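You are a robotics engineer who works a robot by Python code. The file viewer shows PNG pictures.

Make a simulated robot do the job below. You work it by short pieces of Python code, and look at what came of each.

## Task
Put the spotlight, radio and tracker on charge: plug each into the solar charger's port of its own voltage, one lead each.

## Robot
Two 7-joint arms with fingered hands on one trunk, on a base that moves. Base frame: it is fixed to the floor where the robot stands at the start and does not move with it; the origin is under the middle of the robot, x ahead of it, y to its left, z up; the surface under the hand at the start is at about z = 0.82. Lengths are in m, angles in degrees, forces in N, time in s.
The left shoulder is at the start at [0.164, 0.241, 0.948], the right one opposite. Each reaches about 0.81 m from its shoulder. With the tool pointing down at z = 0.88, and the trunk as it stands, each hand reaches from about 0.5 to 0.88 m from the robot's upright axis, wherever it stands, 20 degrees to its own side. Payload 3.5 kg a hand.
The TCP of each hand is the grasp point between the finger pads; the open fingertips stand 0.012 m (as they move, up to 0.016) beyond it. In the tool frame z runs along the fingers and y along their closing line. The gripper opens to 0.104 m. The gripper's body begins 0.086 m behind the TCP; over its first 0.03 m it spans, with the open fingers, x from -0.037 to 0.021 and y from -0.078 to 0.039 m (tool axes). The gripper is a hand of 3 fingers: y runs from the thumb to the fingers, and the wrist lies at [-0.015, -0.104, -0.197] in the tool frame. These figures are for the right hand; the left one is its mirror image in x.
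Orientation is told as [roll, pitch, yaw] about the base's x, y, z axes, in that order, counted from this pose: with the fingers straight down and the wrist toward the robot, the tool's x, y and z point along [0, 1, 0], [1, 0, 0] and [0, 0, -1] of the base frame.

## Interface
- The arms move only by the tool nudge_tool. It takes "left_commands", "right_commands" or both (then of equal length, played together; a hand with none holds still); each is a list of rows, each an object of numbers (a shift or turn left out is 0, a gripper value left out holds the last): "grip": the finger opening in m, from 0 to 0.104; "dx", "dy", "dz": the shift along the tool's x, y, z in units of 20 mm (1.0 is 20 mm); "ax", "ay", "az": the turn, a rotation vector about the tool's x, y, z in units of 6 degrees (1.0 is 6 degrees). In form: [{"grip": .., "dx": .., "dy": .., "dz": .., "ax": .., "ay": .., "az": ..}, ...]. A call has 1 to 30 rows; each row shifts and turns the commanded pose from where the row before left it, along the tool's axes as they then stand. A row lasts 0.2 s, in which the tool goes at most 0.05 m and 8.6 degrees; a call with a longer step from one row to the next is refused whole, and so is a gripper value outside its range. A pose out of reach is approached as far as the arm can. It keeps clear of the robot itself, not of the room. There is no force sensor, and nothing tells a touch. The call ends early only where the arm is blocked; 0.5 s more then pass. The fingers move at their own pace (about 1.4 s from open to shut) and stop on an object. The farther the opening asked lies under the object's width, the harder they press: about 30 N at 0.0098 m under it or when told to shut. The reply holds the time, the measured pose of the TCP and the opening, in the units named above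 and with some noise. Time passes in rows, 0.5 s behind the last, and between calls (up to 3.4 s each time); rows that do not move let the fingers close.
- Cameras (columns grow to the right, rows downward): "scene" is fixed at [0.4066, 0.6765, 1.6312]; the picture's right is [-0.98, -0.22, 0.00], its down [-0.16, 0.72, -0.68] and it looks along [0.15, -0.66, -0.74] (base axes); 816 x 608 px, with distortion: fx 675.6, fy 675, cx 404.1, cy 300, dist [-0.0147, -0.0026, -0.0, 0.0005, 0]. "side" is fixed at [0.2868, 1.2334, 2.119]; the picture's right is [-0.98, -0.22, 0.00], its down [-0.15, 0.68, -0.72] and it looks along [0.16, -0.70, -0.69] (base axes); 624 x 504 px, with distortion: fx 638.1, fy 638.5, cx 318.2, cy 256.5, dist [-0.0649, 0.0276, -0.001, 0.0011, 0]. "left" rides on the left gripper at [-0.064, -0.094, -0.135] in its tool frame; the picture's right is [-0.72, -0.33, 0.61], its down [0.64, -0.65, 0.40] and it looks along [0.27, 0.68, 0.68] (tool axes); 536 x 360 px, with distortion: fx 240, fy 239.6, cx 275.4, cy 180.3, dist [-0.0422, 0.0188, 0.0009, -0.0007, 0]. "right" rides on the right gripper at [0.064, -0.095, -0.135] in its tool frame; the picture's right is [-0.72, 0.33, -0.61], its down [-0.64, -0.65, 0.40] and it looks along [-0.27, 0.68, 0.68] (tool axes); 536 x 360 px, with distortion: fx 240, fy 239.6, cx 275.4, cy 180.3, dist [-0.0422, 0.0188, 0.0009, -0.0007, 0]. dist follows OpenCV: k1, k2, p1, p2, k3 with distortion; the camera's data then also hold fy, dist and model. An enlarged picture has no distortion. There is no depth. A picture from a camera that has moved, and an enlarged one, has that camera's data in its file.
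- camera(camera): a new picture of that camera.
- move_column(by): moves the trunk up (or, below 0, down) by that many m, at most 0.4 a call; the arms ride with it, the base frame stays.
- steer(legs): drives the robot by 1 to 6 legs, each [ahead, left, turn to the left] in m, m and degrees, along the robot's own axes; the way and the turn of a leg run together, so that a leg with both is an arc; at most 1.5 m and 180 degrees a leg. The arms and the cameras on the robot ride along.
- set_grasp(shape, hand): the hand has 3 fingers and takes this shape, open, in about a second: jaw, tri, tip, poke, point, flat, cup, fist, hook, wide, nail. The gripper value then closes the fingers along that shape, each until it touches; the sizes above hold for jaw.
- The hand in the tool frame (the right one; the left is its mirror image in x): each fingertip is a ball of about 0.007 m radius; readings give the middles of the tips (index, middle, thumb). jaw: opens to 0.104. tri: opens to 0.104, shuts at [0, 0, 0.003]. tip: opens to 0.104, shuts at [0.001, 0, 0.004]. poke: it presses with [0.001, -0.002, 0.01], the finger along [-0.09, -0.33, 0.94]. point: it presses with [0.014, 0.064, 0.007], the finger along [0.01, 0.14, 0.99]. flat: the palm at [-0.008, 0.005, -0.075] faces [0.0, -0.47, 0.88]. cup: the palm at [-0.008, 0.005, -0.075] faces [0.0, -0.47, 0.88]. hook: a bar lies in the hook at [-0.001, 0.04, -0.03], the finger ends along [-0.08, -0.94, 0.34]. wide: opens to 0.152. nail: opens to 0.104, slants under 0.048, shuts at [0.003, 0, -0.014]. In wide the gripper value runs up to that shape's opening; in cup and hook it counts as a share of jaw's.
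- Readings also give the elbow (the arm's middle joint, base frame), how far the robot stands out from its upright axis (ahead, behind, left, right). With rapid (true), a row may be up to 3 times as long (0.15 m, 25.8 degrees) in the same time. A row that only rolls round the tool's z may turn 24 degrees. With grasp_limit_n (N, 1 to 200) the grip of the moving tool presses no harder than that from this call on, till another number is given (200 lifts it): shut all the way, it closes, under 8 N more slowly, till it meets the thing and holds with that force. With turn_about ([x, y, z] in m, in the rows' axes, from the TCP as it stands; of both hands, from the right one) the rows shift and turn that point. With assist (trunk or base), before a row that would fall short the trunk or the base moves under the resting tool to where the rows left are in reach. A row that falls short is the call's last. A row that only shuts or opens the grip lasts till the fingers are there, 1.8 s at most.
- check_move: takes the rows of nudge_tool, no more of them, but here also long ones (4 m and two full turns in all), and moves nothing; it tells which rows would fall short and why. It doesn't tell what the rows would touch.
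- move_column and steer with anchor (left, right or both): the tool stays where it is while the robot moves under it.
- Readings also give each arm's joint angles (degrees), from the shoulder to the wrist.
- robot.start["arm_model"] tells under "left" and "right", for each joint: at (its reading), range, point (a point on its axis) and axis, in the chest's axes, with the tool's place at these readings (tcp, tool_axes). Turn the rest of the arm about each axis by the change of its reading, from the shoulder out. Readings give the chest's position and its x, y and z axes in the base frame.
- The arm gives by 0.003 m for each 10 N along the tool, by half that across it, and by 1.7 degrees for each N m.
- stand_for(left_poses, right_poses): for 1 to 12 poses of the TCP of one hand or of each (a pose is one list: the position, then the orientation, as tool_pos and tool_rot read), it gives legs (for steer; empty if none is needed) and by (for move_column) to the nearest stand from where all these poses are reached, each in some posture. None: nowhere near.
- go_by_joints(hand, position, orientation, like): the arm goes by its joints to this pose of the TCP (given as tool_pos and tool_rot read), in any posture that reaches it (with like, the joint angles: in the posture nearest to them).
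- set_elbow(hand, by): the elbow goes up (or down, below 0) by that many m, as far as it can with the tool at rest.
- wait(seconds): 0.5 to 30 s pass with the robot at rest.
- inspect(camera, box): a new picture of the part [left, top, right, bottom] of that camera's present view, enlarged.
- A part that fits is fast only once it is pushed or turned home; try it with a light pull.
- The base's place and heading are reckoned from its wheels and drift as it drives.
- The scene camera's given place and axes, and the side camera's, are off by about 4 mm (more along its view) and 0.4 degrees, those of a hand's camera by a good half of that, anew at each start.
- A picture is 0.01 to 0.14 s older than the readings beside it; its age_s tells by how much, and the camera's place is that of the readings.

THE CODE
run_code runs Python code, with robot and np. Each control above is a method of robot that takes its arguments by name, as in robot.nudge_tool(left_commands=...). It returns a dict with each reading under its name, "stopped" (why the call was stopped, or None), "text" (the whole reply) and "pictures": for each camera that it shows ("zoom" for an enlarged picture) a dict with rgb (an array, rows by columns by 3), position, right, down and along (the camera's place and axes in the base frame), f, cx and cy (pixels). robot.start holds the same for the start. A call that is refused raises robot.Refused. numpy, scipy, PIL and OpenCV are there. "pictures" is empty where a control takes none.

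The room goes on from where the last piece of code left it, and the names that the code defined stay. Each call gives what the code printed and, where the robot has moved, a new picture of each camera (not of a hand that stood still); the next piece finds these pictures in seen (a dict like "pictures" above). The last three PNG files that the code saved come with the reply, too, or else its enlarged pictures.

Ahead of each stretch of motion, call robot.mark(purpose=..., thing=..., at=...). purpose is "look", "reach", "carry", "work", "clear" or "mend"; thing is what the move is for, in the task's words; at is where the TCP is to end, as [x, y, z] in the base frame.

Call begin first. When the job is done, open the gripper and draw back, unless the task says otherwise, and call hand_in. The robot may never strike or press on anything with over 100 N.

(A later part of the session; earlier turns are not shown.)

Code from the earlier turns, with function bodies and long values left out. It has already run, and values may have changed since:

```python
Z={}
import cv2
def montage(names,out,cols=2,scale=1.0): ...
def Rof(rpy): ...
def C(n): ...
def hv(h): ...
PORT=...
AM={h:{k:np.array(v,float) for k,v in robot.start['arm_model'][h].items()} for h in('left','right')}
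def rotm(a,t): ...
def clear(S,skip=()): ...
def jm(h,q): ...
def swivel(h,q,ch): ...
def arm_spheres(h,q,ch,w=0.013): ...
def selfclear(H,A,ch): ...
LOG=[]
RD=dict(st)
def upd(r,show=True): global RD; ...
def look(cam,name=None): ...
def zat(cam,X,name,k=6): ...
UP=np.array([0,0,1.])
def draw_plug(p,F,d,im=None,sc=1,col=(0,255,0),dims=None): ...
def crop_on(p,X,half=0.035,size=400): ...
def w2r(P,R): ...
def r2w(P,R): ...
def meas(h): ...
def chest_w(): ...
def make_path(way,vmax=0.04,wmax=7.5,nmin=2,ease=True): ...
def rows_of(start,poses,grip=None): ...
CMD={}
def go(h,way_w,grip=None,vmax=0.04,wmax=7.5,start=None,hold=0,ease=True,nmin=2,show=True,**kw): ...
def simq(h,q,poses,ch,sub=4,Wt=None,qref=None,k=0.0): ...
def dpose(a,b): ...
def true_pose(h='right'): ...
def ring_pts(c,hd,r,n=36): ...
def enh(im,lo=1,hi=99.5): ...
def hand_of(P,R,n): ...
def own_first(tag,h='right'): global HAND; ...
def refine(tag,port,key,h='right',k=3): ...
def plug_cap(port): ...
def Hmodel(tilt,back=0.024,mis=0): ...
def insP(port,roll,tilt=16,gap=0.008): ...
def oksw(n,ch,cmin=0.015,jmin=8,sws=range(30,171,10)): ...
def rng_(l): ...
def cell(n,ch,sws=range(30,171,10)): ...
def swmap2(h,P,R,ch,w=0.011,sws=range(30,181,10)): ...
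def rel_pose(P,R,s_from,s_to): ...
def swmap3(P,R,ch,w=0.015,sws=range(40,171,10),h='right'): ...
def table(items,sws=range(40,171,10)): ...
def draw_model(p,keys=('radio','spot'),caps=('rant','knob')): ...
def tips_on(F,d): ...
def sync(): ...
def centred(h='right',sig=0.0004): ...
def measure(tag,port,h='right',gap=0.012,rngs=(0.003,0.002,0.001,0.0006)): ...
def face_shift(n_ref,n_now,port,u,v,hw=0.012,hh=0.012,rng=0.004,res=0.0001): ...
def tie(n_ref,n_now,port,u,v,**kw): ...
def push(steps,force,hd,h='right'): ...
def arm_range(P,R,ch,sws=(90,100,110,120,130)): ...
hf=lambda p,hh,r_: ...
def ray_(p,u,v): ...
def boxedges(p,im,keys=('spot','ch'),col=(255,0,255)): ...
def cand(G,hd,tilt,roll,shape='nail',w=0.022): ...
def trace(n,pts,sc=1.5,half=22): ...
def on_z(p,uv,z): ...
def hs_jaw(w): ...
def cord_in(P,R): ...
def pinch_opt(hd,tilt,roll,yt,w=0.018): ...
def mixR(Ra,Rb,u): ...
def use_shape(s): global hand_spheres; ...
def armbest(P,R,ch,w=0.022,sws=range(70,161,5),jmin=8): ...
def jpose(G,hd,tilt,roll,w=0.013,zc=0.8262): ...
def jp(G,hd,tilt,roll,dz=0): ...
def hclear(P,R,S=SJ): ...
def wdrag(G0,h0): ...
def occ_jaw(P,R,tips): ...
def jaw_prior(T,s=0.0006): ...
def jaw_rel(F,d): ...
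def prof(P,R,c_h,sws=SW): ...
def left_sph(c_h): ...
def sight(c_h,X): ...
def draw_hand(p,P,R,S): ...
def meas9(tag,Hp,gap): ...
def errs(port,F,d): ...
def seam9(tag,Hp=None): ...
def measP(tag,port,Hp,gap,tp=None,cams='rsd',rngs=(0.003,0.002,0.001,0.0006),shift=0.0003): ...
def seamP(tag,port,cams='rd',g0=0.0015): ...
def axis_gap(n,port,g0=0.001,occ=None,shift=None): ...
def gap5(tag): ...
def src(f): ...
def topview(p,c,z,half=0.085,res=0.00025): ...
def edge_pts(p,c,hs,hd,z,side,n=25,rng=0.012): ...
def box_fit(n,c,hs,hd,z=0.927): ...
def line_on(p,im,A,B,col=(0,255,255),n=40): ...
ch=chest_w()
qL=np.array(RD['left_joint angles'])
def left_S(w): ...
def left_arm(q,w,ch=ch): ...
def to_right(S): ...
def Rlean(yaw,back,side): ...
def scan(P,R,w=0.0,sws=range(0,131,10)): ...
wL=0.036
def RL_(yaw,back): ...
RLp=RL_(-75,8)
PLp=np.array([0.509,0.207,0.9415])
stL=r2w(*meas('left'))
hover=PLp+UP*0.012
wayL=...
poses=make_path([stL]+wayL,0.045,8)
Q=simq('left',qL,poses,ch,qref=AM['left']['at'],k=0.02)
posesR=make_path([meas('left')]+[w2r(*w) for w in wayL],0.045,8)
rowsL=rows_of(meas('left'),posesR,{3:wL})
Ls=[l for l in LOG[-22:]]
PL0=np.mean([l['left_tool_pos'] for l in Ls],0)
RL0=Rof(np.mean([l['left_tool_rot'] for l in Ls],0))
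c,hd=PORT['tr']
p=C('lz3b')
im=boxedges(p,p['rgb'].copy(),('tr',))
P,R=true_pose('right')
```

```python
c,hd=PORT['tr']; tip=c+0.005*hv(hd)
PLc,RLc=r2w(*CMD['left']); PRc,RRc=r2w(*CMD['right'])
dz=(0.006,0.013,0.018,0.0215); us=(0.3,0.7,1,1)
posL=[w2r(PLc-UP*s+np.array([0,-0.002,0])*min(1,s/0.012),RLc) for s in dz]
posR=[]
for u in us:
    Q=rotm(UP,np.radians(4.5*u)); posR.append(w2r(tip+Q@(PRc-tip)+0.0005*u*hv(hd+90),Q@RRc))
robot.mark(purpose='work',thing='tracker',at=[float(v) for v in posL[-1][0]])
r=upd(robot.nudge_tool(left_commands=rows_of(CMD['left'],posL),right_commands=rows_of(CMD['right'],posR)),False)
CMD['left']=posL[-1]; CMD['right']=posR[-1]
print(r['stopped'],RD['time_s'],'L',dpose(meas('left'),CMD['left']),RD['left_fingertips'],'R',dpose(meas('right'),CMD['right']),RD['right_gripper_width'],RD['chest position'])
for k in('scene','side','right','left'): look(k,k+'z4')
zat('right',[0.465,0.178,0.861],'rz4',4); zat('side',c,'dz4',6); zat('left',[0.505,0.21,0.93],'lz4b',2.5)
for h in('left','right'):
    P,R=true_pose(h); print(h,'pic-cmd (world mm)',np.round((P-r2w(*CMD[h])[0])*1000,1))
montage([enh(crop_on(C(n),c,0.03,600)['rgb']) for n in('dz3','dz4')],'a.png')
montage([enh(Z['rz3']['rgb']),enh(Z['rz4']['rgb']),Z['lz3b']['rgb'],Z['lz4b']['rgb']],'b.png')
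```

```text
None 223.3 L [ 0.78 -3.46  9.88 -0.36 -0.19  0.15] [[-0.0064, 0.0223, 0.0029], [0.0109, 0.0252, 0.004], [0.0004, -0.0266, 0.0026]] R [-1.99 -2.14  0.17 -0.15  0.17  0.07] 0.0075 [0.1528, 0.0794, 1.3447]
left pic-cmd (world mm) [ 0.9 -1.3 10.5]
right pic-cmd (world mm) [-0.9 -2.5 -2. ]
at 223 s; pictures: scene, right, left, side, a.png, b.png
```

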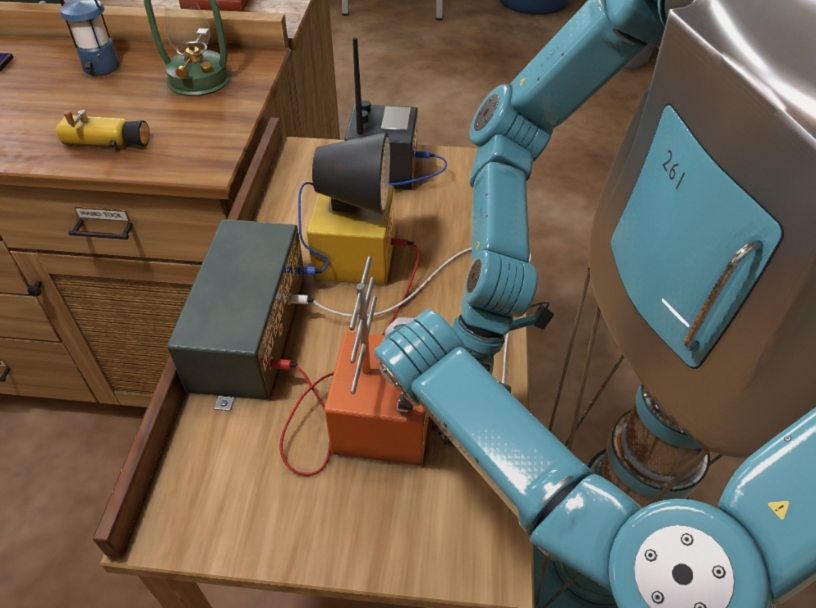

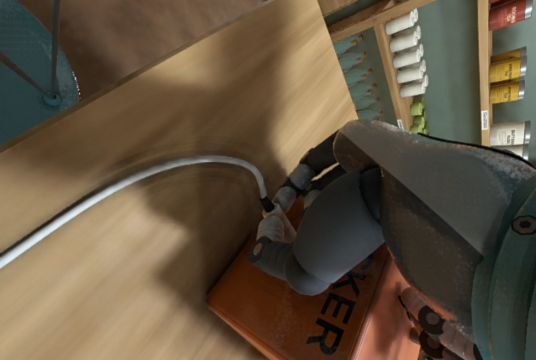

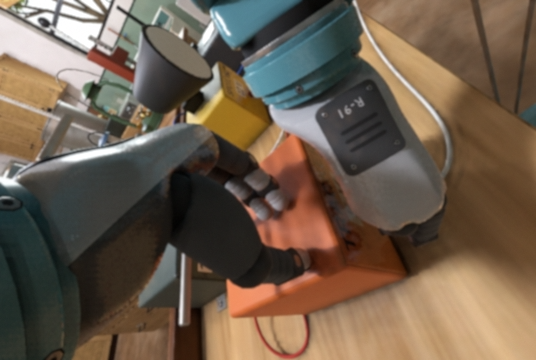

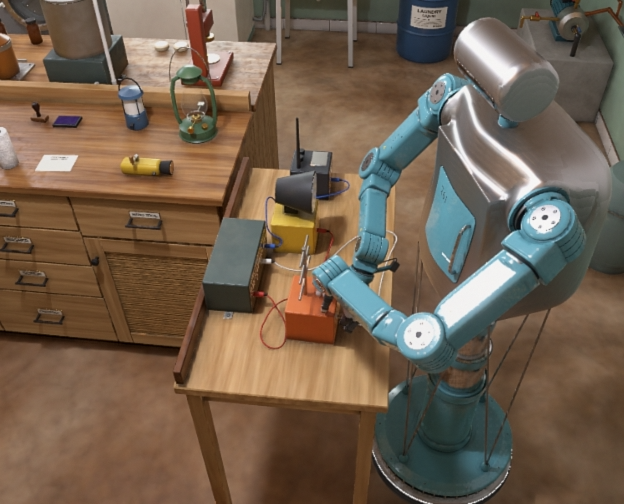

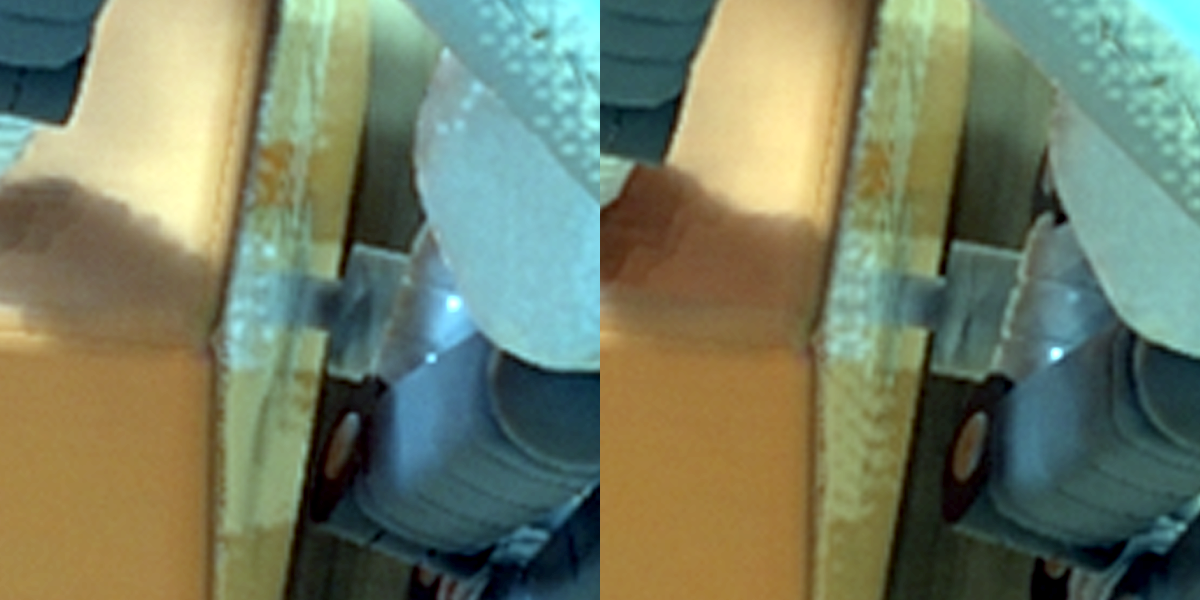

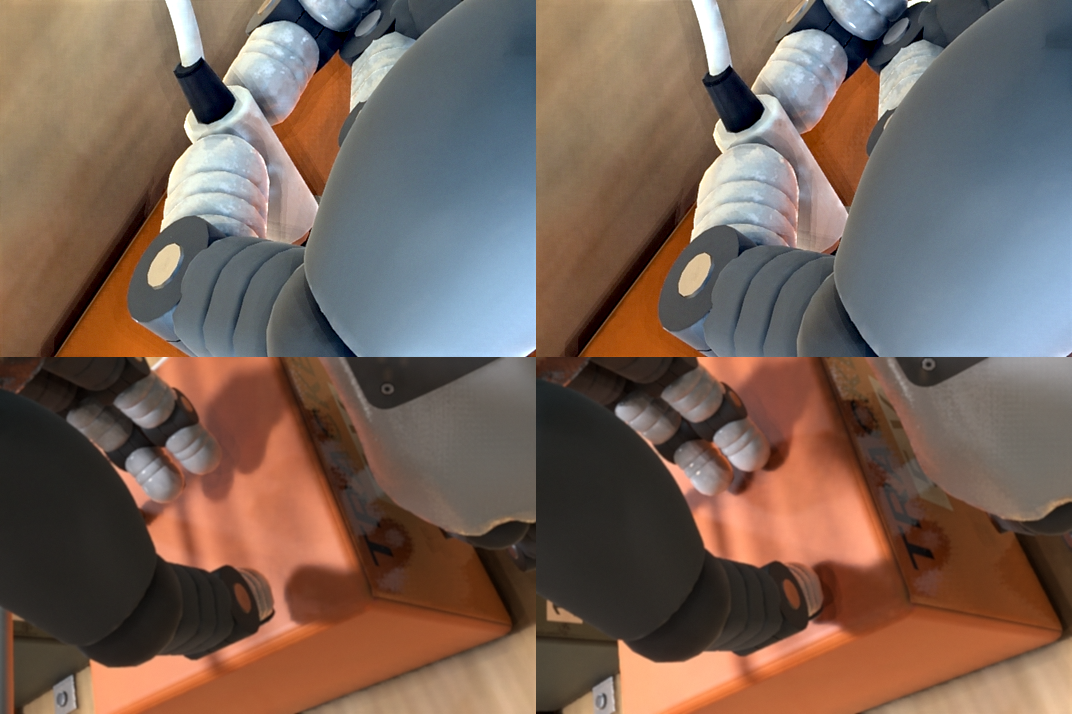

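```python
c,hd=PORT['tr']
robot.mark(purpose='work',thing='white plug into the tracker',at=[float(v) for v in w2r(r2w(*CMD['right'])[0]+0.005*hv(hd),np.eye(3))[0]])
r=push((0.003,0.0065,0.0095,0.0115),30,hd)
print('L',dpose(meas('left'),CMD['left']),RD['left_fingertips'])
for k in('scene','side','right','left'): look(k,k+'z5')
zat('right',[0.469,0.178,0.861],'rz5',4); zat('side',c,'dz5',6); zat('left',[0.505,0.21,0.93],'lz5b',2.5)
for h in('left','right'):
    P,R=true_pose(h); print(h,'pic-cmd (world mm)',np.round((P-r2w(*CMD[h])[0])*1000,1))
montage([enh(crop_on(C(n),c,0.03,600)['rgb']) for n in('dz4','dz5')],'a.png')
montage([enh(Z['rz4']['rgb']),enh(Z['rz5']['rgb']),Z['lz4b']['rgb'],Z['lz5b']['rgb']],'b.png')
```

```text
rows 4 t 224.5 stopped None | err mm [-8.6 -2.4 -0.3] deg [-0.09  0.57  0.47] | w 0.0076 tips [[0.0042, 0.0096, -0.0141], [-0.01, -0.002, -0.0578], [0.0039, -0.0122, -0.0142]]
q [29.1, 24.7, -73.5, 104.0, 14.2, -65.9, -4.2] swivel 49 chest [0.1512, 0.0813, 1.3444] base [0.142, 0.0754, 24.6]
L [ 0.48 -0.46  9.58 -0.31 -0.39  0.25] [[-0.0064, 0.0245, 0.0041], [0.0109, 0.0252, 0.004], [-0.0003, -0.0251, 0.003]]
left pic-cmd (world mm) [ 0.3 -0.7 11. ]
right pic-cmd (world mm) [-9.5 -1.8 -1.8]
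at 225 s; pictures: scene, right, side, a.png, b.png
```

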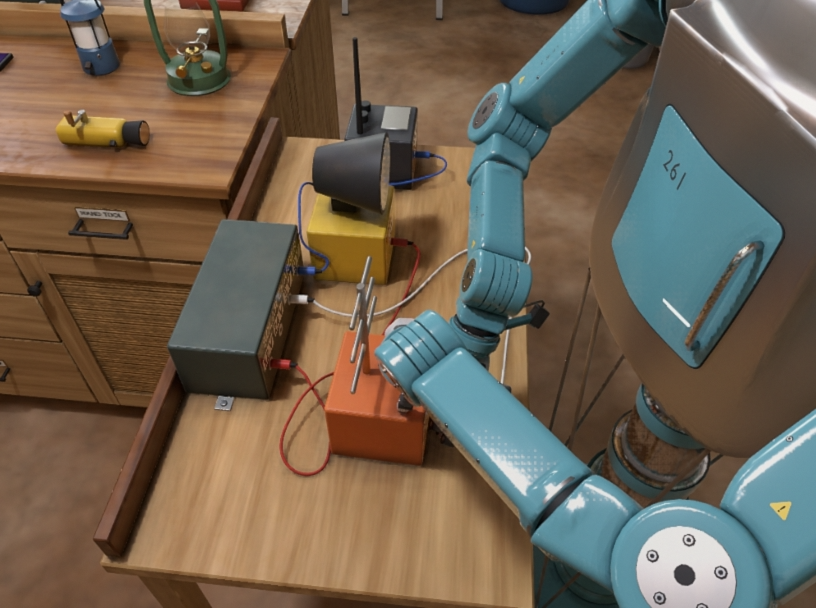

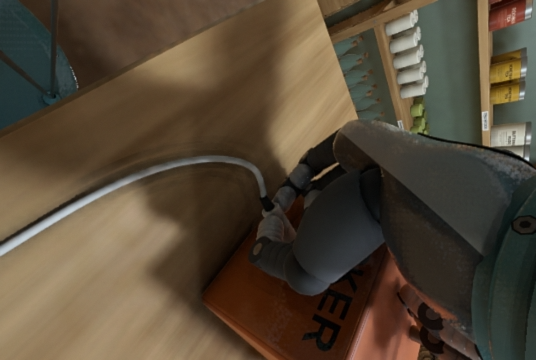

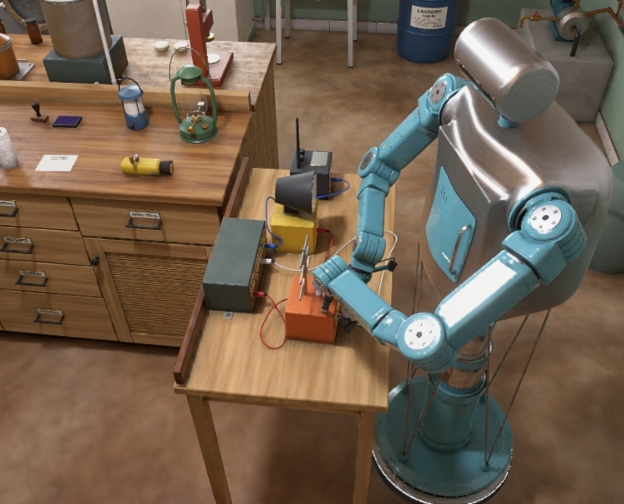

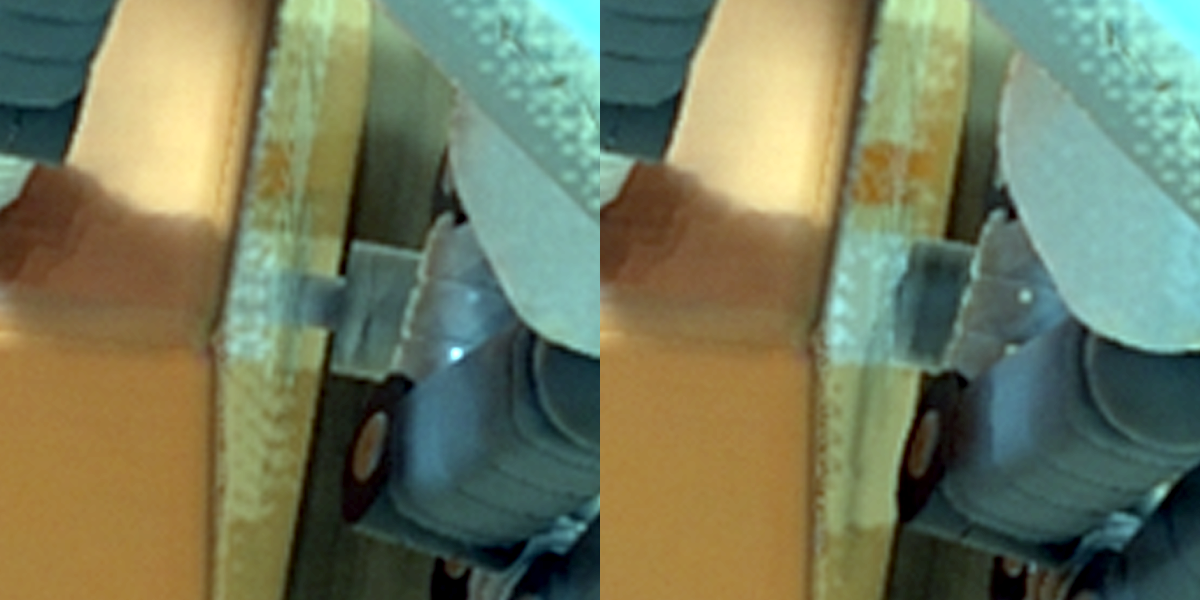

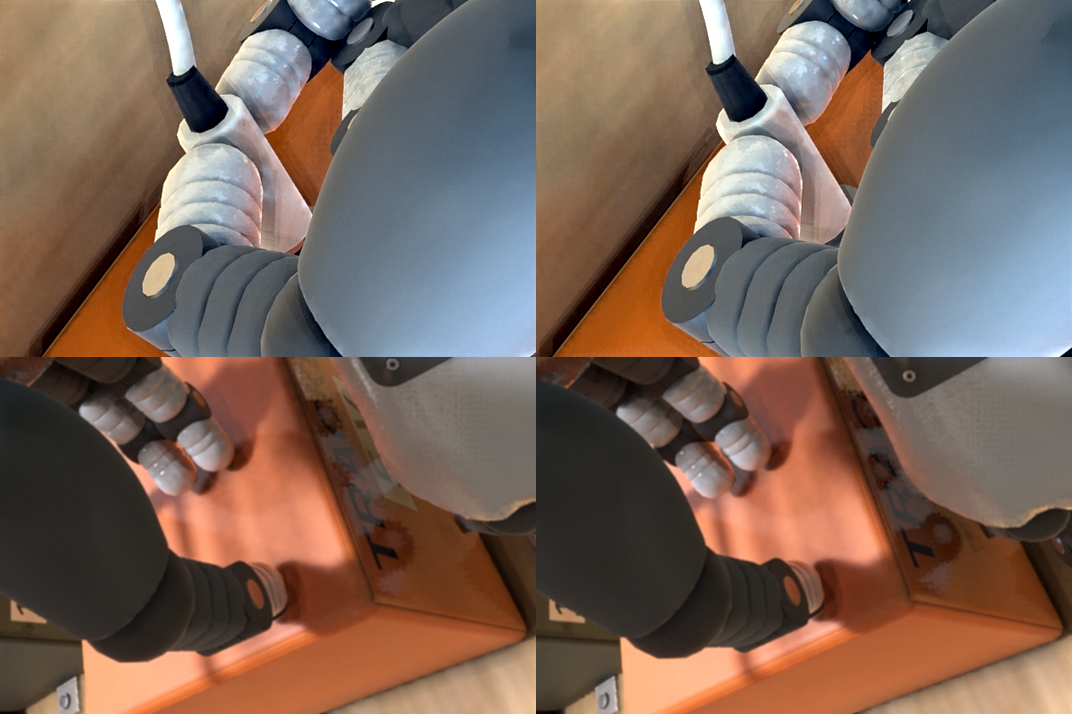

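```python
c,hd=PORT['tr']
robot.mark(purpose='work',thing='white plug in the tracker, light pull',at=[float(v) for v in w2r(r2w(*CMD['right'])[0]-0.0145*hv(hd),np.eye(3))[0]])
r=push((-0.004,-0.009,-0.0125,-0.0145),3,hd)
for k in('scene','side','right','left'): look(k,k+'z6')
zat('right',[0.469,0.178,0.861],'rz6',4); zat('side',c,'dz6',6)
for h in('left','right'):
    P,R=true_pose(h); print(h,'pic-cmd (world mm)',np.round((P-r2w(*CMD[h])[0])*1000,1))
tips_on(c,hv(hd))
montage([enh(crop_on(C(n),c,0.03,600)['rgb']) for n in('dz5','dz6')],'a.png')
montage([enh(Z['rz5']['rgb']),enh(Z['rz6']['rgb'])],'b.png',scale=1.4)
```

```text
rows 4 t 225.8 stopped None | err mm [ 0.8 -1.   0.1] deg [ 0.06 -0.    0.03] | w 0.0084 tips [[0.0035, 0.01, -0.0144], [-0.0097, -0.0021, -0.0559], [0.002, -0.014, -0.0146]]
q [29.1, 24.7, -74.6, 105.0, 12.8, -66.8, -2.5] swivel 49 chest [0.1534, 0.0804, 1.3444] base [0.1421, 0.0754, 24.6]
left pic-cmd (world mm) [ 1.6 -0.8 10. ]
right pic-cmd (world mm) [ 0.8 -0.6 -0.8]
  along -24.7 left 11.8 up -2.1
  along -22.9 left -11.1 up 4.9
at 226 s; pictures: scene, right, side, a.png, b.png
```

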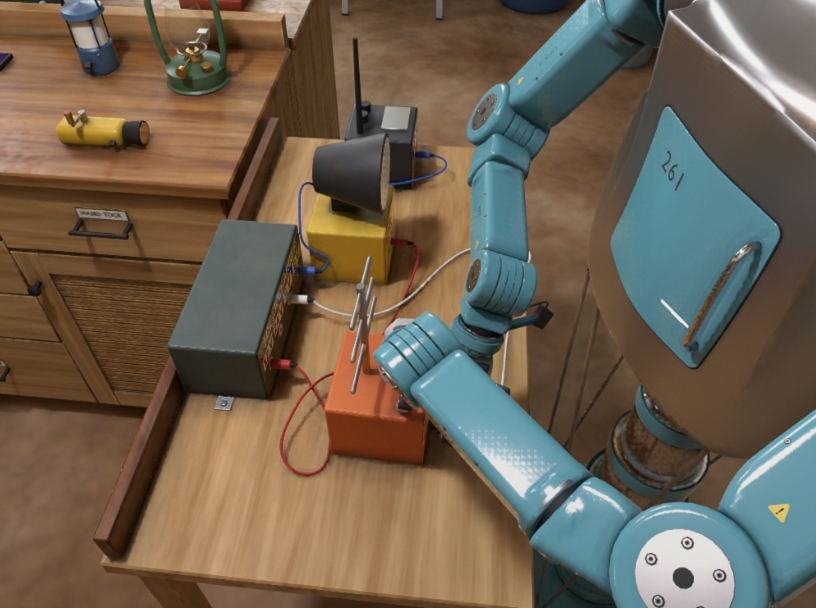

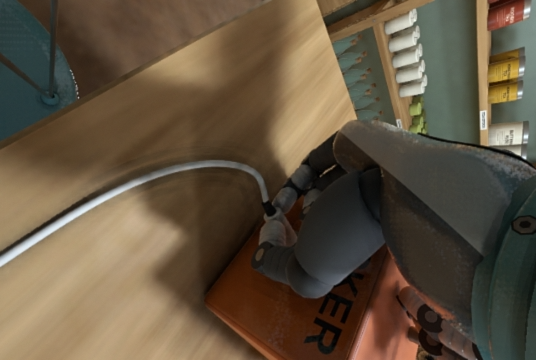

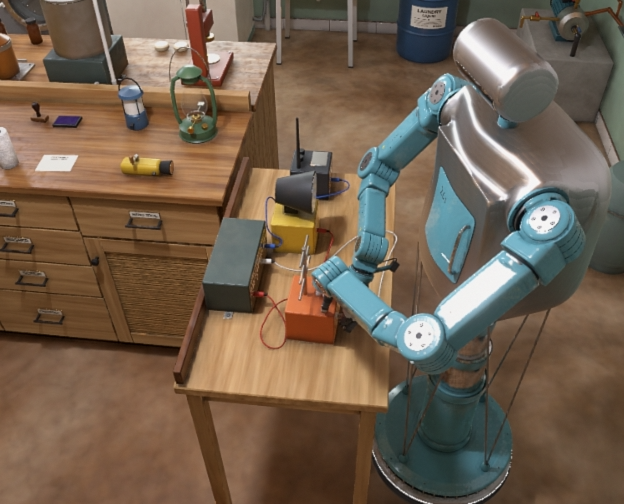

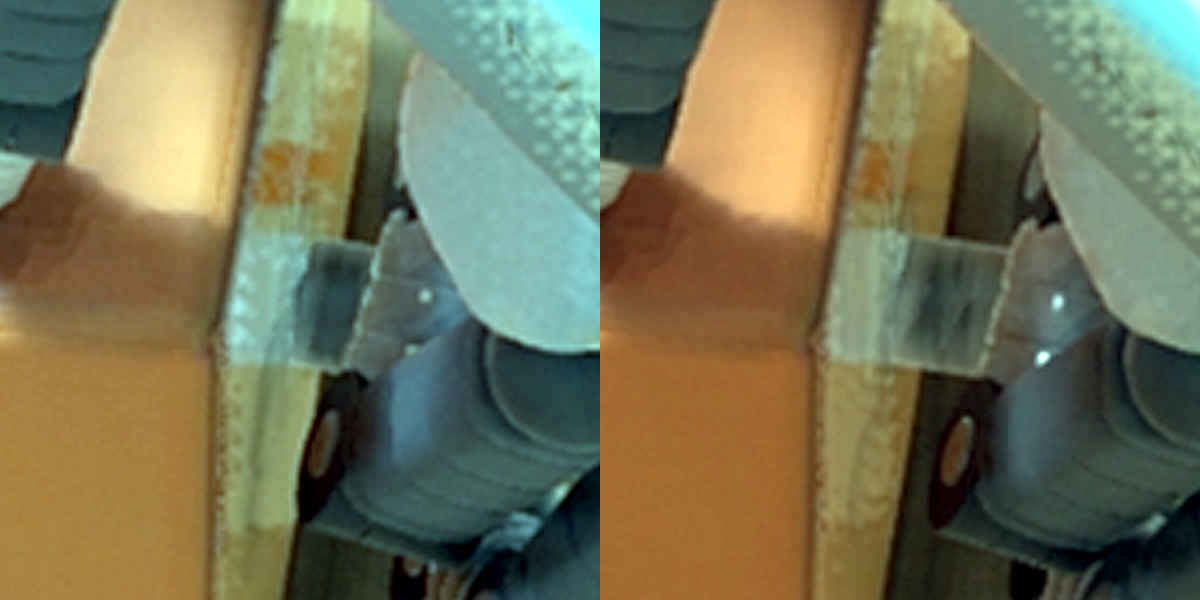

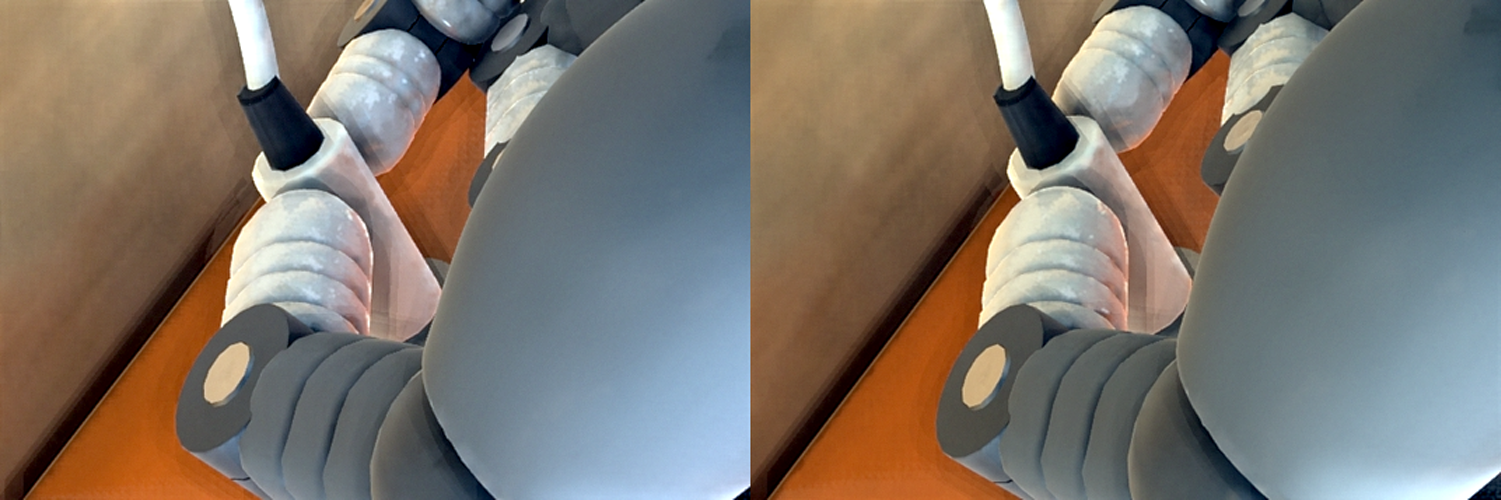

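```python
use_shape('nail'); ch=chest_w(); qL=np.array(RD['left_joint angles']); qR=np.array(RD['right_joint angles'])
PRc,RRc=r2w(*CMD['right']); PLc,RLc=r2w(*CMD['left'])
RRe=rotm(UP,np.radians(-15))@RRc
wayR=[(PRc-0.022*RRc[:,2],RRc),(PRc-0.06*RRc[:,2]+np.array([-0.008,-0.005,0.0]),RRc),(np.array([0.41,0.03,1.04]),RRe)]
RLe=rotm(UP,np.radians(35))@RLc
wayL=[(PLc+UP*0.026,RLc),(np.array([0.485,0.255,1.005]),mixR(RLc,RLe,0.1)),(np.array([0.35,0.42,1.10]),RLe)]
pR=make_path([(PRc,RRc)]+wayR,0.028,7); pL=make_path([(PLc,RLc)]+wayL,0.04,7); n=max(len(pR),len(pL))
pR=make_path([(PRc,RRc)]+wayR,0.028,7,nmin=n); pL=make_path([(PLc,RLc)]+wayL,0.04,7,nmin=n); print(len(pR),len(pL))
QR=simq('right',qR,pR,ch,qref=AM['right']['at'],k=0.02); QL=simq('left',qL,pL,ch,qref=AM['left']['at'],k=0.02)
for i in range(n):
    HR,AR=arm_spheres('right',QR[i],ch,0.0215 if i<4 else 0.09); RIGHT=np.r_[HR,AR]; H,A=left_arm(QL[i],wL if i<4 else 0.104,ch)
    a=clear(H,('table',)); b=clear(HR,('table',))
    print(i,'L',np.round(pL[i][0],3),'%.0f%s'%(a[0]*1000,a[1]),'self %.0f jm %.0f'%(selfclear(H,A,ch)*1000,jm('left',QL[i])),'| R',np.round(pR[i][0],3),'%.0f%s'%(b[0]*1000,b[1]),'arm %.0f self %.0f jm %.0f'%(clear(AR)[0]*1000,selfclear(HR,AR,ch)*1000,jm('right',QR[i])),'| between %.0f'%(to_right(np.r_[H,A])*1000))
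pLr=[w2r(*p) for p in pL]; pRr=[w2r(*p) for p in pR]
rowsL=rows_of(CMD['left'],pLr,{4:0.104}); rowsR=rows_of(CMD['right'],pRr,{4:0.104})
print(robot.check_move(left_commands=rowsL,right_commands=rowsR)['text'])
```

```text
13 13
0 L [0.509 0.205 0.94 ] -2tr self 170 jm 42 | R [0.46  0.178 0.857] 11tr arm 99 self 86 jm 38 | between 25
1 L [0.509 0.206 0.963] 19mast self 177 jm 43 | R [0.452 0.181 0.874] 19tr arm 104 self 78 jm 35 | between 33
2 L [0.5   0.225 0.985] 28a3 self 192 jm 47 | R [0.436 0.183 0.895] 34tr arm 106 self 65 jm 30 | between 45
3 L [0.488 0.249 1.001] 37a2 self 196 jm 42 | R [0.427 0.182 0.919] 45tr arm 100 self 55 jm 26 | between 52
4 L [0.475 0.272 1.018] 41a2 self 188 jm 37 | R [0.422 0.173 0.943] 49tr arm 95 self 45 jm 20 | between 55
5 L [0.46  0.295 1.034] 50a2 self 178 jm 31 | R [0.418 0.158 0.964] 55tr arm 91 self 33 jm 15 | between 59
6 L [0.444 0.317 1.049] 67a2 self 168 jm 26 | R [0.415 0.14  0.982] 65tr arm 89 self 21 jm 9 | between 77
7 L [0.426 0.339 1.062] 92a2 self 159 jm 22 | R [0.413 0.119 0.997] 75tr arm 88 self 9 jm 4 | between 108
8 L [0.408 0.361 1.075] 120a2 self 151 jm 17 | R [0.411 0.097 1.011] 76tr arm 84 self 6 jm 1 | between 137
9 L [0.388 0.383 1.086] 151a2 self 146 jm 13 | R [0.411 0.073 1.022] 74tr arm 110 self 5 jm -0 | between 170
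10 L [0.367 0.404 1.094] 182a2 self 142 jm 9 | R [0.41  0.05  1.033] 76tr arm 125 self 1 jm -3 | between 212
11 L [0.354 0.416 1.099] 200a2 self 142 jm 7 | R [0.41  0.035 1.038] 80tr arm 137 self -6 jm -6 | between 244
12 L [0.35 0.42 1.1 ] 206a2 self 142 jm 7 | R [0.41 0.03 1.04] 88tr arm 143 self -13 jm -9 | between 258
right hand would fall short: row 7, 8, 9, 10, 11, 12, 13 (row 7: the arm would meet the robot's body; short by 0.014 m and 1.0 degrees; the last pose is in reach with the trunk moved by 0.1 m; with assist the robot looks for a place from which the rows are in reach)
left fingertips at the last pose, as now bent (base frame): [[0.374, 0.395, 1.095], [0.386, 0.407, 1.097], [0.34, 0.432, 1.097]]
right fingertips at the last pose, as now bent (base frame): [[0.41, 0.038, 1.049], [0.406, 0.037, 1.094], [0.407, 0.015, 1.056]]
at 226 s; pictures: scene, side
```

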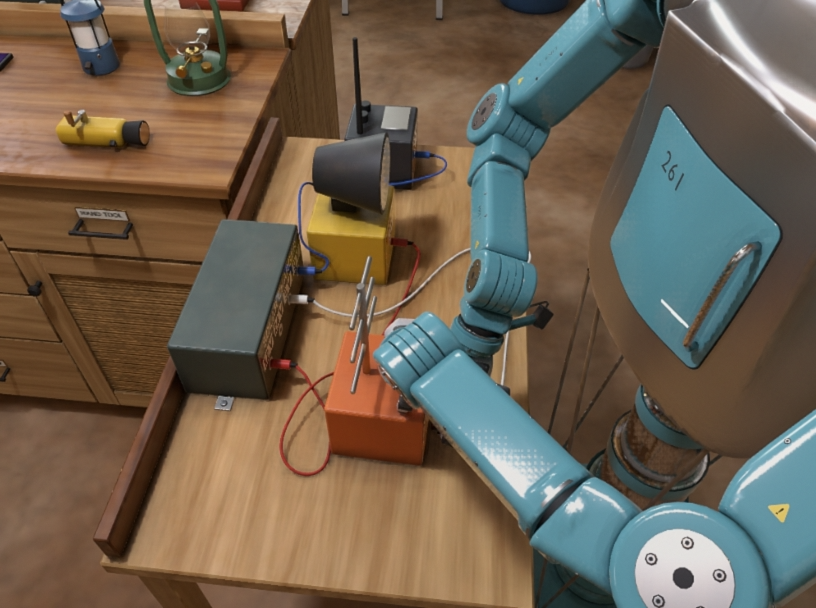

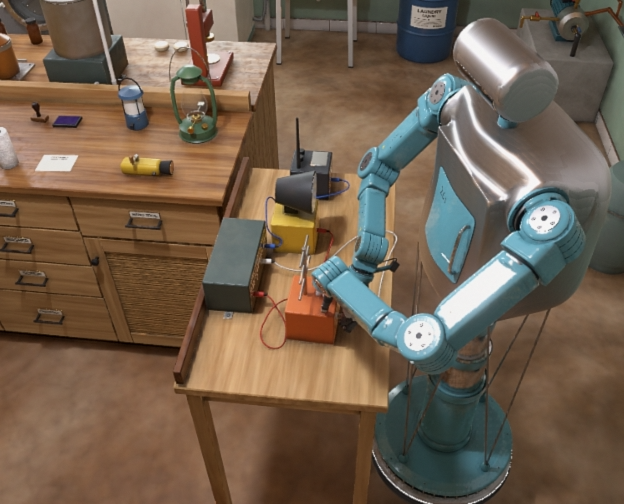

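```python
def Rdown(yaw): y=hv(yaw); z=-UP; return np.array([np.cross(y,z),y,z]).T
def trial(Pe,Re,n=13,verbose=False):
    wayR=[(PRc-0.024*RRc[:,2],RRc),(np.array([0.437,0.172,0.915]),mixR(RRc,Re,0.15)),(np.array(Pe),Re)]
    pR=make_path([(PRc,RRc)]+wayR,0.03,7,nmin=n); QR=simq('right',qR,pR,ch,qref=AM['right']['at'],k=0.02); out=[]
    for i,q in enumerate(QR):
        HR,AR=arm_spheres('right',q,ch,0.0215 if i<4 else 0.09); H,A=left_arm(QL[min(i,len(QL)-1)],wL if i<4 else 0.104,ch); Lf=np.r_[H,A]; Rr=np.r_[HR,AR]
        D=(np.linalg.norm(Lf[:,None,:3]-Rr[None,:,:3],axis=2)-Lf[:,None,3]-Rr[None,:,3]).min()
        out.append((clear(HR,('table',))[0]*1000,clear(AR)[0]*1000,selfclear(HR,AR,ch)*1000,jm('right',q),D*1000))
        if verbose: print(i,np.round(pR[i][0],3),np.round(out[-1]),clear(HR,('table',))[1],np.round(q))
    o=np.array(out); return wayR,pR,np.round(o[2:].min(0)),np.round(o[-1])
for Pe in([0.45,0.0,0.99],[0.43,-0.05,0.99],[0.46,0.03,1.0],[0.42,-0.10,1.0]):
    for yaw in(40,60,80):
        w_,p_,mn,last=trial(Pe,Rdown(yaw)); print(Pe,yaw,len(p_),mn,last)
```

```text
[0.45, 0.0, 0.99] 40 13 [ 20. 109.  21.  -4.  33.] [ 79. 172.  21.  -4. 340.]
[0.45, 0.0, 0.99] 60 13 [ 26. 106.  25.  -2.  35.] [ 73. 173.  40.  -2. 336.]
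[0.45, 0.0, 0.99] 80 13 [ 26. 102.  34.   0.  37.] [ 79. 148.  77.   1. 330.]
[0.43, -0.05, 0.99] 40 14 [ 25. 109.   3.  -8.  37.] [124. 214.  27.  -8. 371.]
[0.43, -0.05, 0.99] 60 13 [ 27. 107.  14.  -5.  38.] [121. 186.  71.  -5. 371.]
[0.43, -0.05, 0.99] 80 13 [ 28. 104.  22.  -1.  39.] [122. 155. 112.  -1. 371.]
[0.46, 0.03, 1.0] 40 13 [ 22. 109.  33.  -3.  32.] [ 56. 164.  43.  -3. 310.]
[0.46, 0.03, 1.0] 60 13 [ 25. 104.  33.  -1.  35.] [ 60. 170.  41.  -1. 306.]
[0.46, 0.03, 1.0] 80 13 [ 25. 100.  41.   2.  37.] [ 68. 150.  67.   2. 301.]
[0.42, -0.1, 1.0] 40 16 [ 25. 109.  -4. -11.  39.] [131. 234.  69. -11. 371.]
[0.42, -0.1, 1.0] 60 15 [ 27. 107.   8.  -7.  39.] [142. 210. 111.  -6. 371.]
[0.42, -0.1, 1.0] 80 15 [ 28. 104.  16.  -3.  39.] [150. 182. 120.  -2. 371.]
at 226 s; pictures: none, as the robot has not moved
```

```python
res=[]
for Pe in([0.42,0.08,0.97],[0.42,0.04,0.96],[0.41,0.12,0.98],[0.43,0.0,0.95],[0.40,0.06,0.96],[0.41,-0.04,0.95]):
    for yaw in(85,100):
      for lean in(0,12):
        Re=rotm(hv(94),np.radians(lean))@Rdown(yaw)
        w_,p_,mn,last=trial(Pe,Re); print(Pe,yaw,lean,len(p_),mn,last)
```

```text
[0.42, 0.08, 0.97] 85 0 13 [21. 97. 27.  5. 36.] [ 61. 142.  27.   5. 253.]
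[0.42, 0.08, 0.97] 85 12 13 [22. 97. 55. 11. 36.] [ 61. 123.  59.  11. 254.]
[0.42, 0.08, 0.97] 100 0 13 [21. 94. 47.  9. 36.] [ 73. 129.  56.   9. 252.]
[0.42, 0.08, 0.97] 100 12 13 [22. 95. 66. 15. 36.] [ 74. 107.  87.  17. 255.]
[0.42, 0.04, 0.96] 85 0 13 [ 23. 100.  22.   3.  37.] [ 61. 152.  39.   3. 294.]
[0.42, 0.04, 0.96] 85 12 13 [23. 98. 47. 10. 36.] [ 61. 116.  66.  10. 295.]
[0.42, 0.04, 0.96] 100 0 13 [23. 97. 40.  7. 37.] [ 73. 130.  72.   8. 293.]
[0.42, 0.04, 0.96] 100 12 13 [23. 96. 60. 14. 36.] [ 74.  96.  98.  16. 295.]
[0.41, 0.12, 0.98] 85 0 13 [21. 97. 32.  6. 36.] [ 73. 123.  32.   6. 211.]
[0.41, 0.12, 0.98] 85 12 13 [22. 96. 59. 12. 36.] [ 73. 112.  62.  12. 212.]
[0.41, 0.12, 0.98] 100 0 13 [20. 93. 50. 10. 36.] [ 83. 114.  50.  10. 210.]
[0.41, 0.12, 0.98] 100 12 13 [22. 93. 67. 16. 36.] [ 80. 100.  80.  18. 212.]
[0.43, 0.0, 0.95] 85 0 13 [ 25. 101.  30.   5.  38.] [ 72. 136.  75.   5. 336.]
[0.43, 0.0, 0.95] 85 12 13 [25. 99. 50. 11. 36.] [ 73.  99.  96.  12. 337.]
[0.43, 0.0, 0.95] 100 0 13 [25. 99. 45.  9. 37.] [ 82. 113. 106.   9. 335.]
[0.43, 0.0, 0.95] 100 12 13 [25. 77. 64. 15. 36.] [ 83.  77. 128.  18. 338.]
[0.4, 0.06, 0.96] 85 0 13 [22. 99.  7.  2. 36.] [ 76. 158.  11.   2. 274.]
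[0.4, 0.06, 0.96] 85 12 13 [22. 98. 35.  8. 36.] [ 77. 136.  40.   8. 274.]
[0.4, 0.06, 0.96] 100 0 13 [22. 96. 29.  6. 36.] [ 89. 142.  44.   6. 272.]
[0.4, 0.06, 0.96] 100 12 13 [22. 96. 52. 13. 36.] [ 86. 115.  72.  14. 273.]
[0.41, -0.04, 0.95] 85 0 13 [ 26. 104.  12.   1.  37.] [116. 154.  93.   2. 371.]
[0.41, -0.04, 0.95] 85 12 13 [ 26. 102.  32.   7.  36.] [116. 117. 113.   9. 371.]
[0.41, -0.04, 0.95] 100 0 13 [ 27. 100.  29.   4.  37.] [124. 132.  89.   6. 371.]
[0.41, -0.04, 0.95] 100 12 13 [27. 90. 46. 10. 35.] [100.  90. 109.  14. 371.]
at 226 s; pictures: none, as the robot has not moved
```

```python
wayL=[(PLc+UP*0.026,RLc),(np.array([0.485,0.255,1.005]),mixR(RLc,RLe,0.1)),(np.array([0.36,0.44,1.07]),RLe)]
pL=make_path([(PLc,RLc)]+wayL,0.04,7,nmin=13); QL=simq('left',qL,pL,ch,qref=AM['left']['at'],k=0.02); print(len(pL),[round(jm('left',q)) for q in QL],[round(clear(left_arm(q,0.104 if i>3 else wL,ch)[0],('table',))[0]*1000) for i,q in enumerate(QL)])
Re=rotm(hv(94),np.radians(12))@Rdown(100)
wayR,pR,mn,last=trial([0.412,0.05,0.975],Re,n=len(pL),verbose=True)
pLr=[w2r(*p) for p in pL]; pRr=[w2r(*p) for p in pR]
rowsL=rows_of(CMD['left'],pLr,{4:0.104}); rowsR=rows_of(CMD['right'],pRr,{5:0.104})
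print(len(rowsL),len(rowsR),robot.check_move(left_commands=rowsL,right_commands=rowsR)['text'])
```

```text
13 [42, 43, 47, 42, 37, 32, 28, 24, 20, 17, 14, 13, 13] [-2, 19, 28, 37, 41, 50, 67, 91, 120, 150, 182, 200, 206]
0 [0.46  0.178 0.855] [10. 98. 86. 39. 25.] tr [ 30.  24. -76. 105.  13. -68.  -1.]
1 [0.454 0.181 0.869] [ 16. 102.  81.  36.  32.] tr [ 32.  24. -77. 108.  14. -70.   0.]
2 [0.447 0.18  0.887] [ 23. 105.  75.  32.  36.] tr [ 33.  25. -77. 112.  15. -73.   2.]
3 [0.441 0.176 0.905] [29. 99. 71. 28. 41.] tr [ 35.  27. -77. 116.  19. -75.   3.]
4 [0.434 0.168 0.923] [33. 95. 68. 24. 40.] tr [ 37.  30. -76. 120.  25. -75.   4.]
5 [0.428 0.155 0.937] [42. 96. 64. 20. 50.] tr [ 38.  34. -75. 124.  30. -73.   5.]
6 [0.424 0.14  0.949] [53. 98. 61. 17. 77.] tr [ 38.  38. -74. 127.  36. -70.   5.]
7 [0.42  0.123 0.958] [ 63. 105.  58.  14. 114.] tr [ 39.  44. -73. 130.  42. -66.   4.]
8 [0.417 0.105 0.965] [ 70. 111.  56.  12. 158.] tr [ 39.  49. -72. 132.  49. -60.   2.]
9 [0.415 0.085 0.97 ] [ 77. 120.  60.  12. 206.] tr [ 39.  55. -72. 132.  56. -55.  -2.]
10 [0.413 0.066 0.974] [ 82. 122.  72.  12. 256.] tr [ 39.  61. -72. 132.  65. -49.  -8.]
11 [0.412 0.054 0.975] [ 85. 115.  82.  12. 284.] tr [ 39.  64. -73. 132.  71. -46. -13.]
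12 [0.412 0.05  0.975] [ 86. 112.  86.  13. 293.] tr [ 40.  65. -74. 131.  74. -45. -14.]
13 13 every row is in reach
left fingertips at the last pose, as now bent (base frame): [[0.385, 0.415, 1.065], [0.397, 0.427, 1.067], [0.351, 0.452, 1.067]]
right fingertips at the last pose, as now bent (base frame): [[0.417, 0.053, 0.989], [0.439, 0.043, 1.028], [0.422, 0.029, 0.99]]
at 226 s; pictures: scene, side
```

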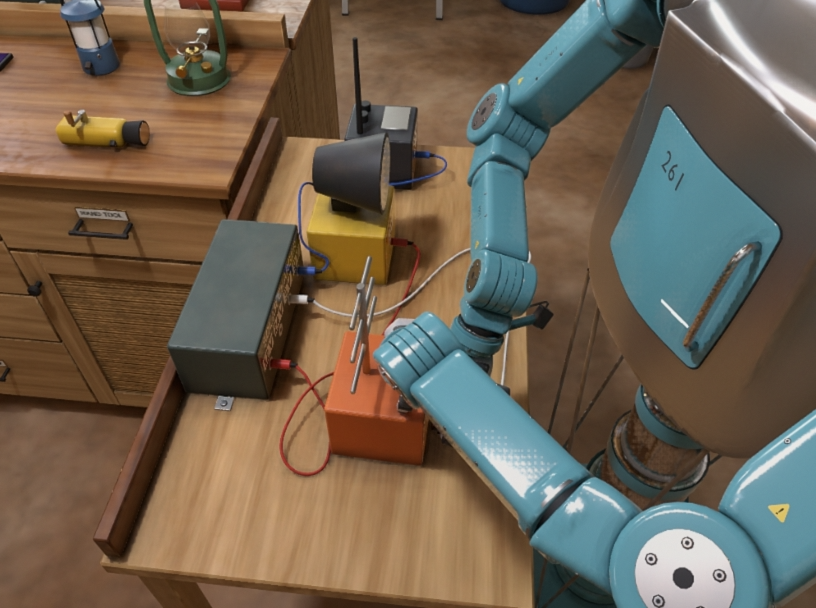

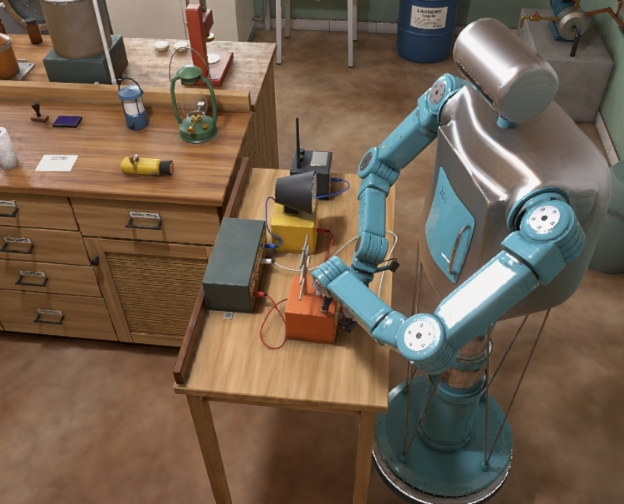

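```python
robot.mark(purpose='clear',thing='tracker and its white plug',at=[float(v) for v in pRr[-1][0]])
r=upd(robot.nudge_tool(left_commands=[{'dx':0.0}]+rowsL,right_commands=[{'grip':0.0215}]+rowsR,grasp_limit_n=30),False)
CMD['left']=pLr[-1]; CMD['right']=pRr[-1]
print(r['stopped'],RD['time_s'],'L',dpose(meas('left'),CMD['left']),RD['left_gripper_width'],'R',dpose(meas('right'),CMD['right']),RD['right_gripper_width'])
for k in('scene','side','right','left'): look(k,k+'z7')
```

```text
None 230.0 L [ 0.79 -0.08 -1.52  0.29 -0.12  0.35] 0.0958 R [ 2.71 -0.64 -0.91  0.09 -0.22  0.18] 0.095
at 233 s; pictures: scene, right, left, side
```

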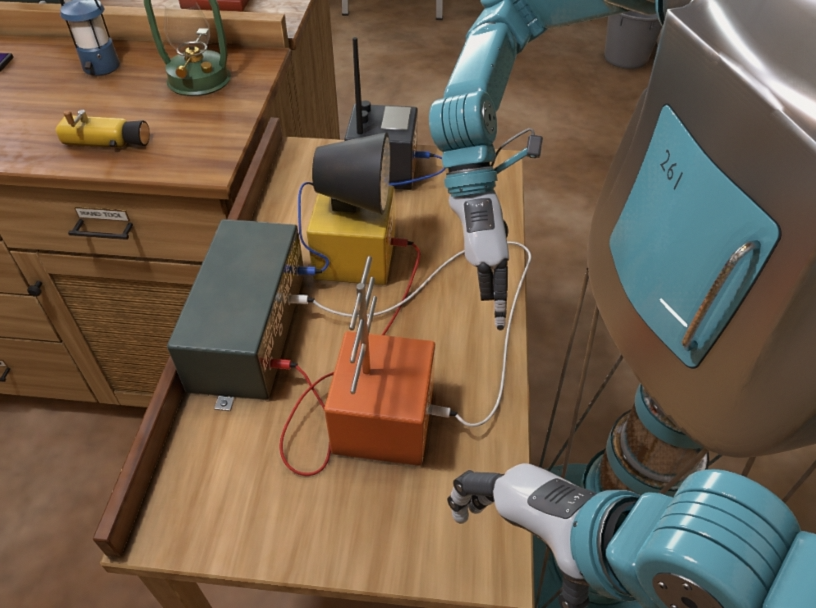

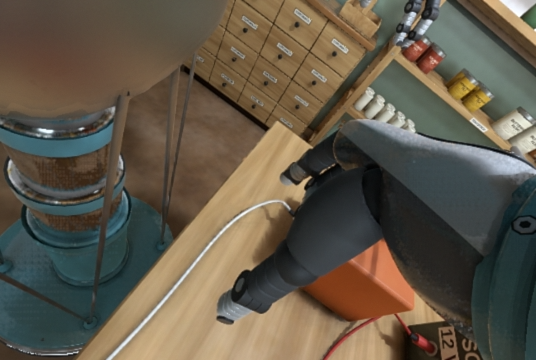

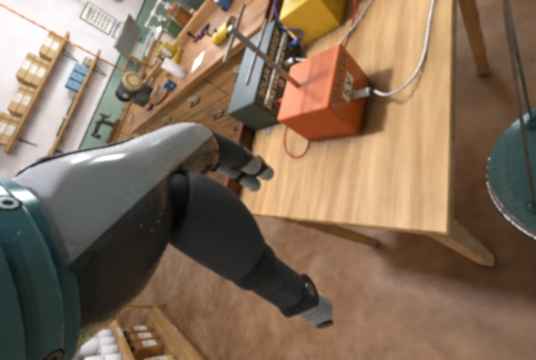

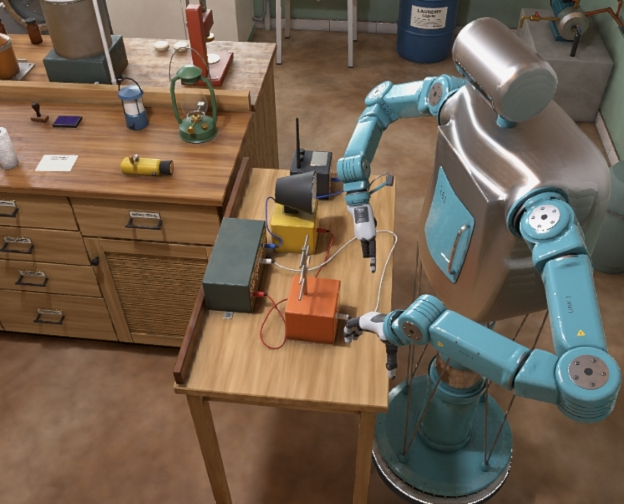

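```python
ims=[];ims2=[]
for k in('12','5','9','spot','radio','tr'):
    c,hd=PORT[k]; zat('scene',c-0.012*hv(hd),'sF'+k,6); p=crop_on(C('sF'+k),c-0.012*hv(hd),0.03,500)
    im=enh(p['rgb']); ims.append(im.copy()); ims2.append(draw_plug(p,c,hv(hd),im=im))
    cv2.putText(ims[-1],k,(10,30),cv2.FONT_HERSHEY_SIMPLEX,1,(255,255,0),2)
montage(ims,'a.png',cols=3); montage(ims2,'b.png',cols=3)
zat('scene',[0.535,0.183,0.88],'sF',4); print('tracker edges vs (0.5387,0.1827,2.7):',box_fit('sF',np.array([0.5387,0.1827]),[0.061,0.064],2.7).tolist())
zat('left',PORT['tr'][0],'lFtr',5); zat('left',PORT['5'][0],'lFch',5); zat('right',PORT['12'][0],'rF12',4); zat('scene',[0.60,-0.1,0.86],'sFall',2.2)
montage([enh(Z['lFtr']['rgb']),enh(Z['lFch']['rgb']),enh(Z['rF12']['rgb']),cv2.resize(Z['sFall']['rgb'],(536,399),interpolation=cv2.INTER_AREA)],'c.png',scale=1.3)
```

```text
tracker edges vs (0.5387,0.1827,2.7): [[2.71, 1.15, 22.0], [-0.24, 1.25, 24.0], [-1.43, 1.33, 22.0], [2.12, 1.34, 20.0]]
at 243 s; pictures: a.png, b.png, c.png
```

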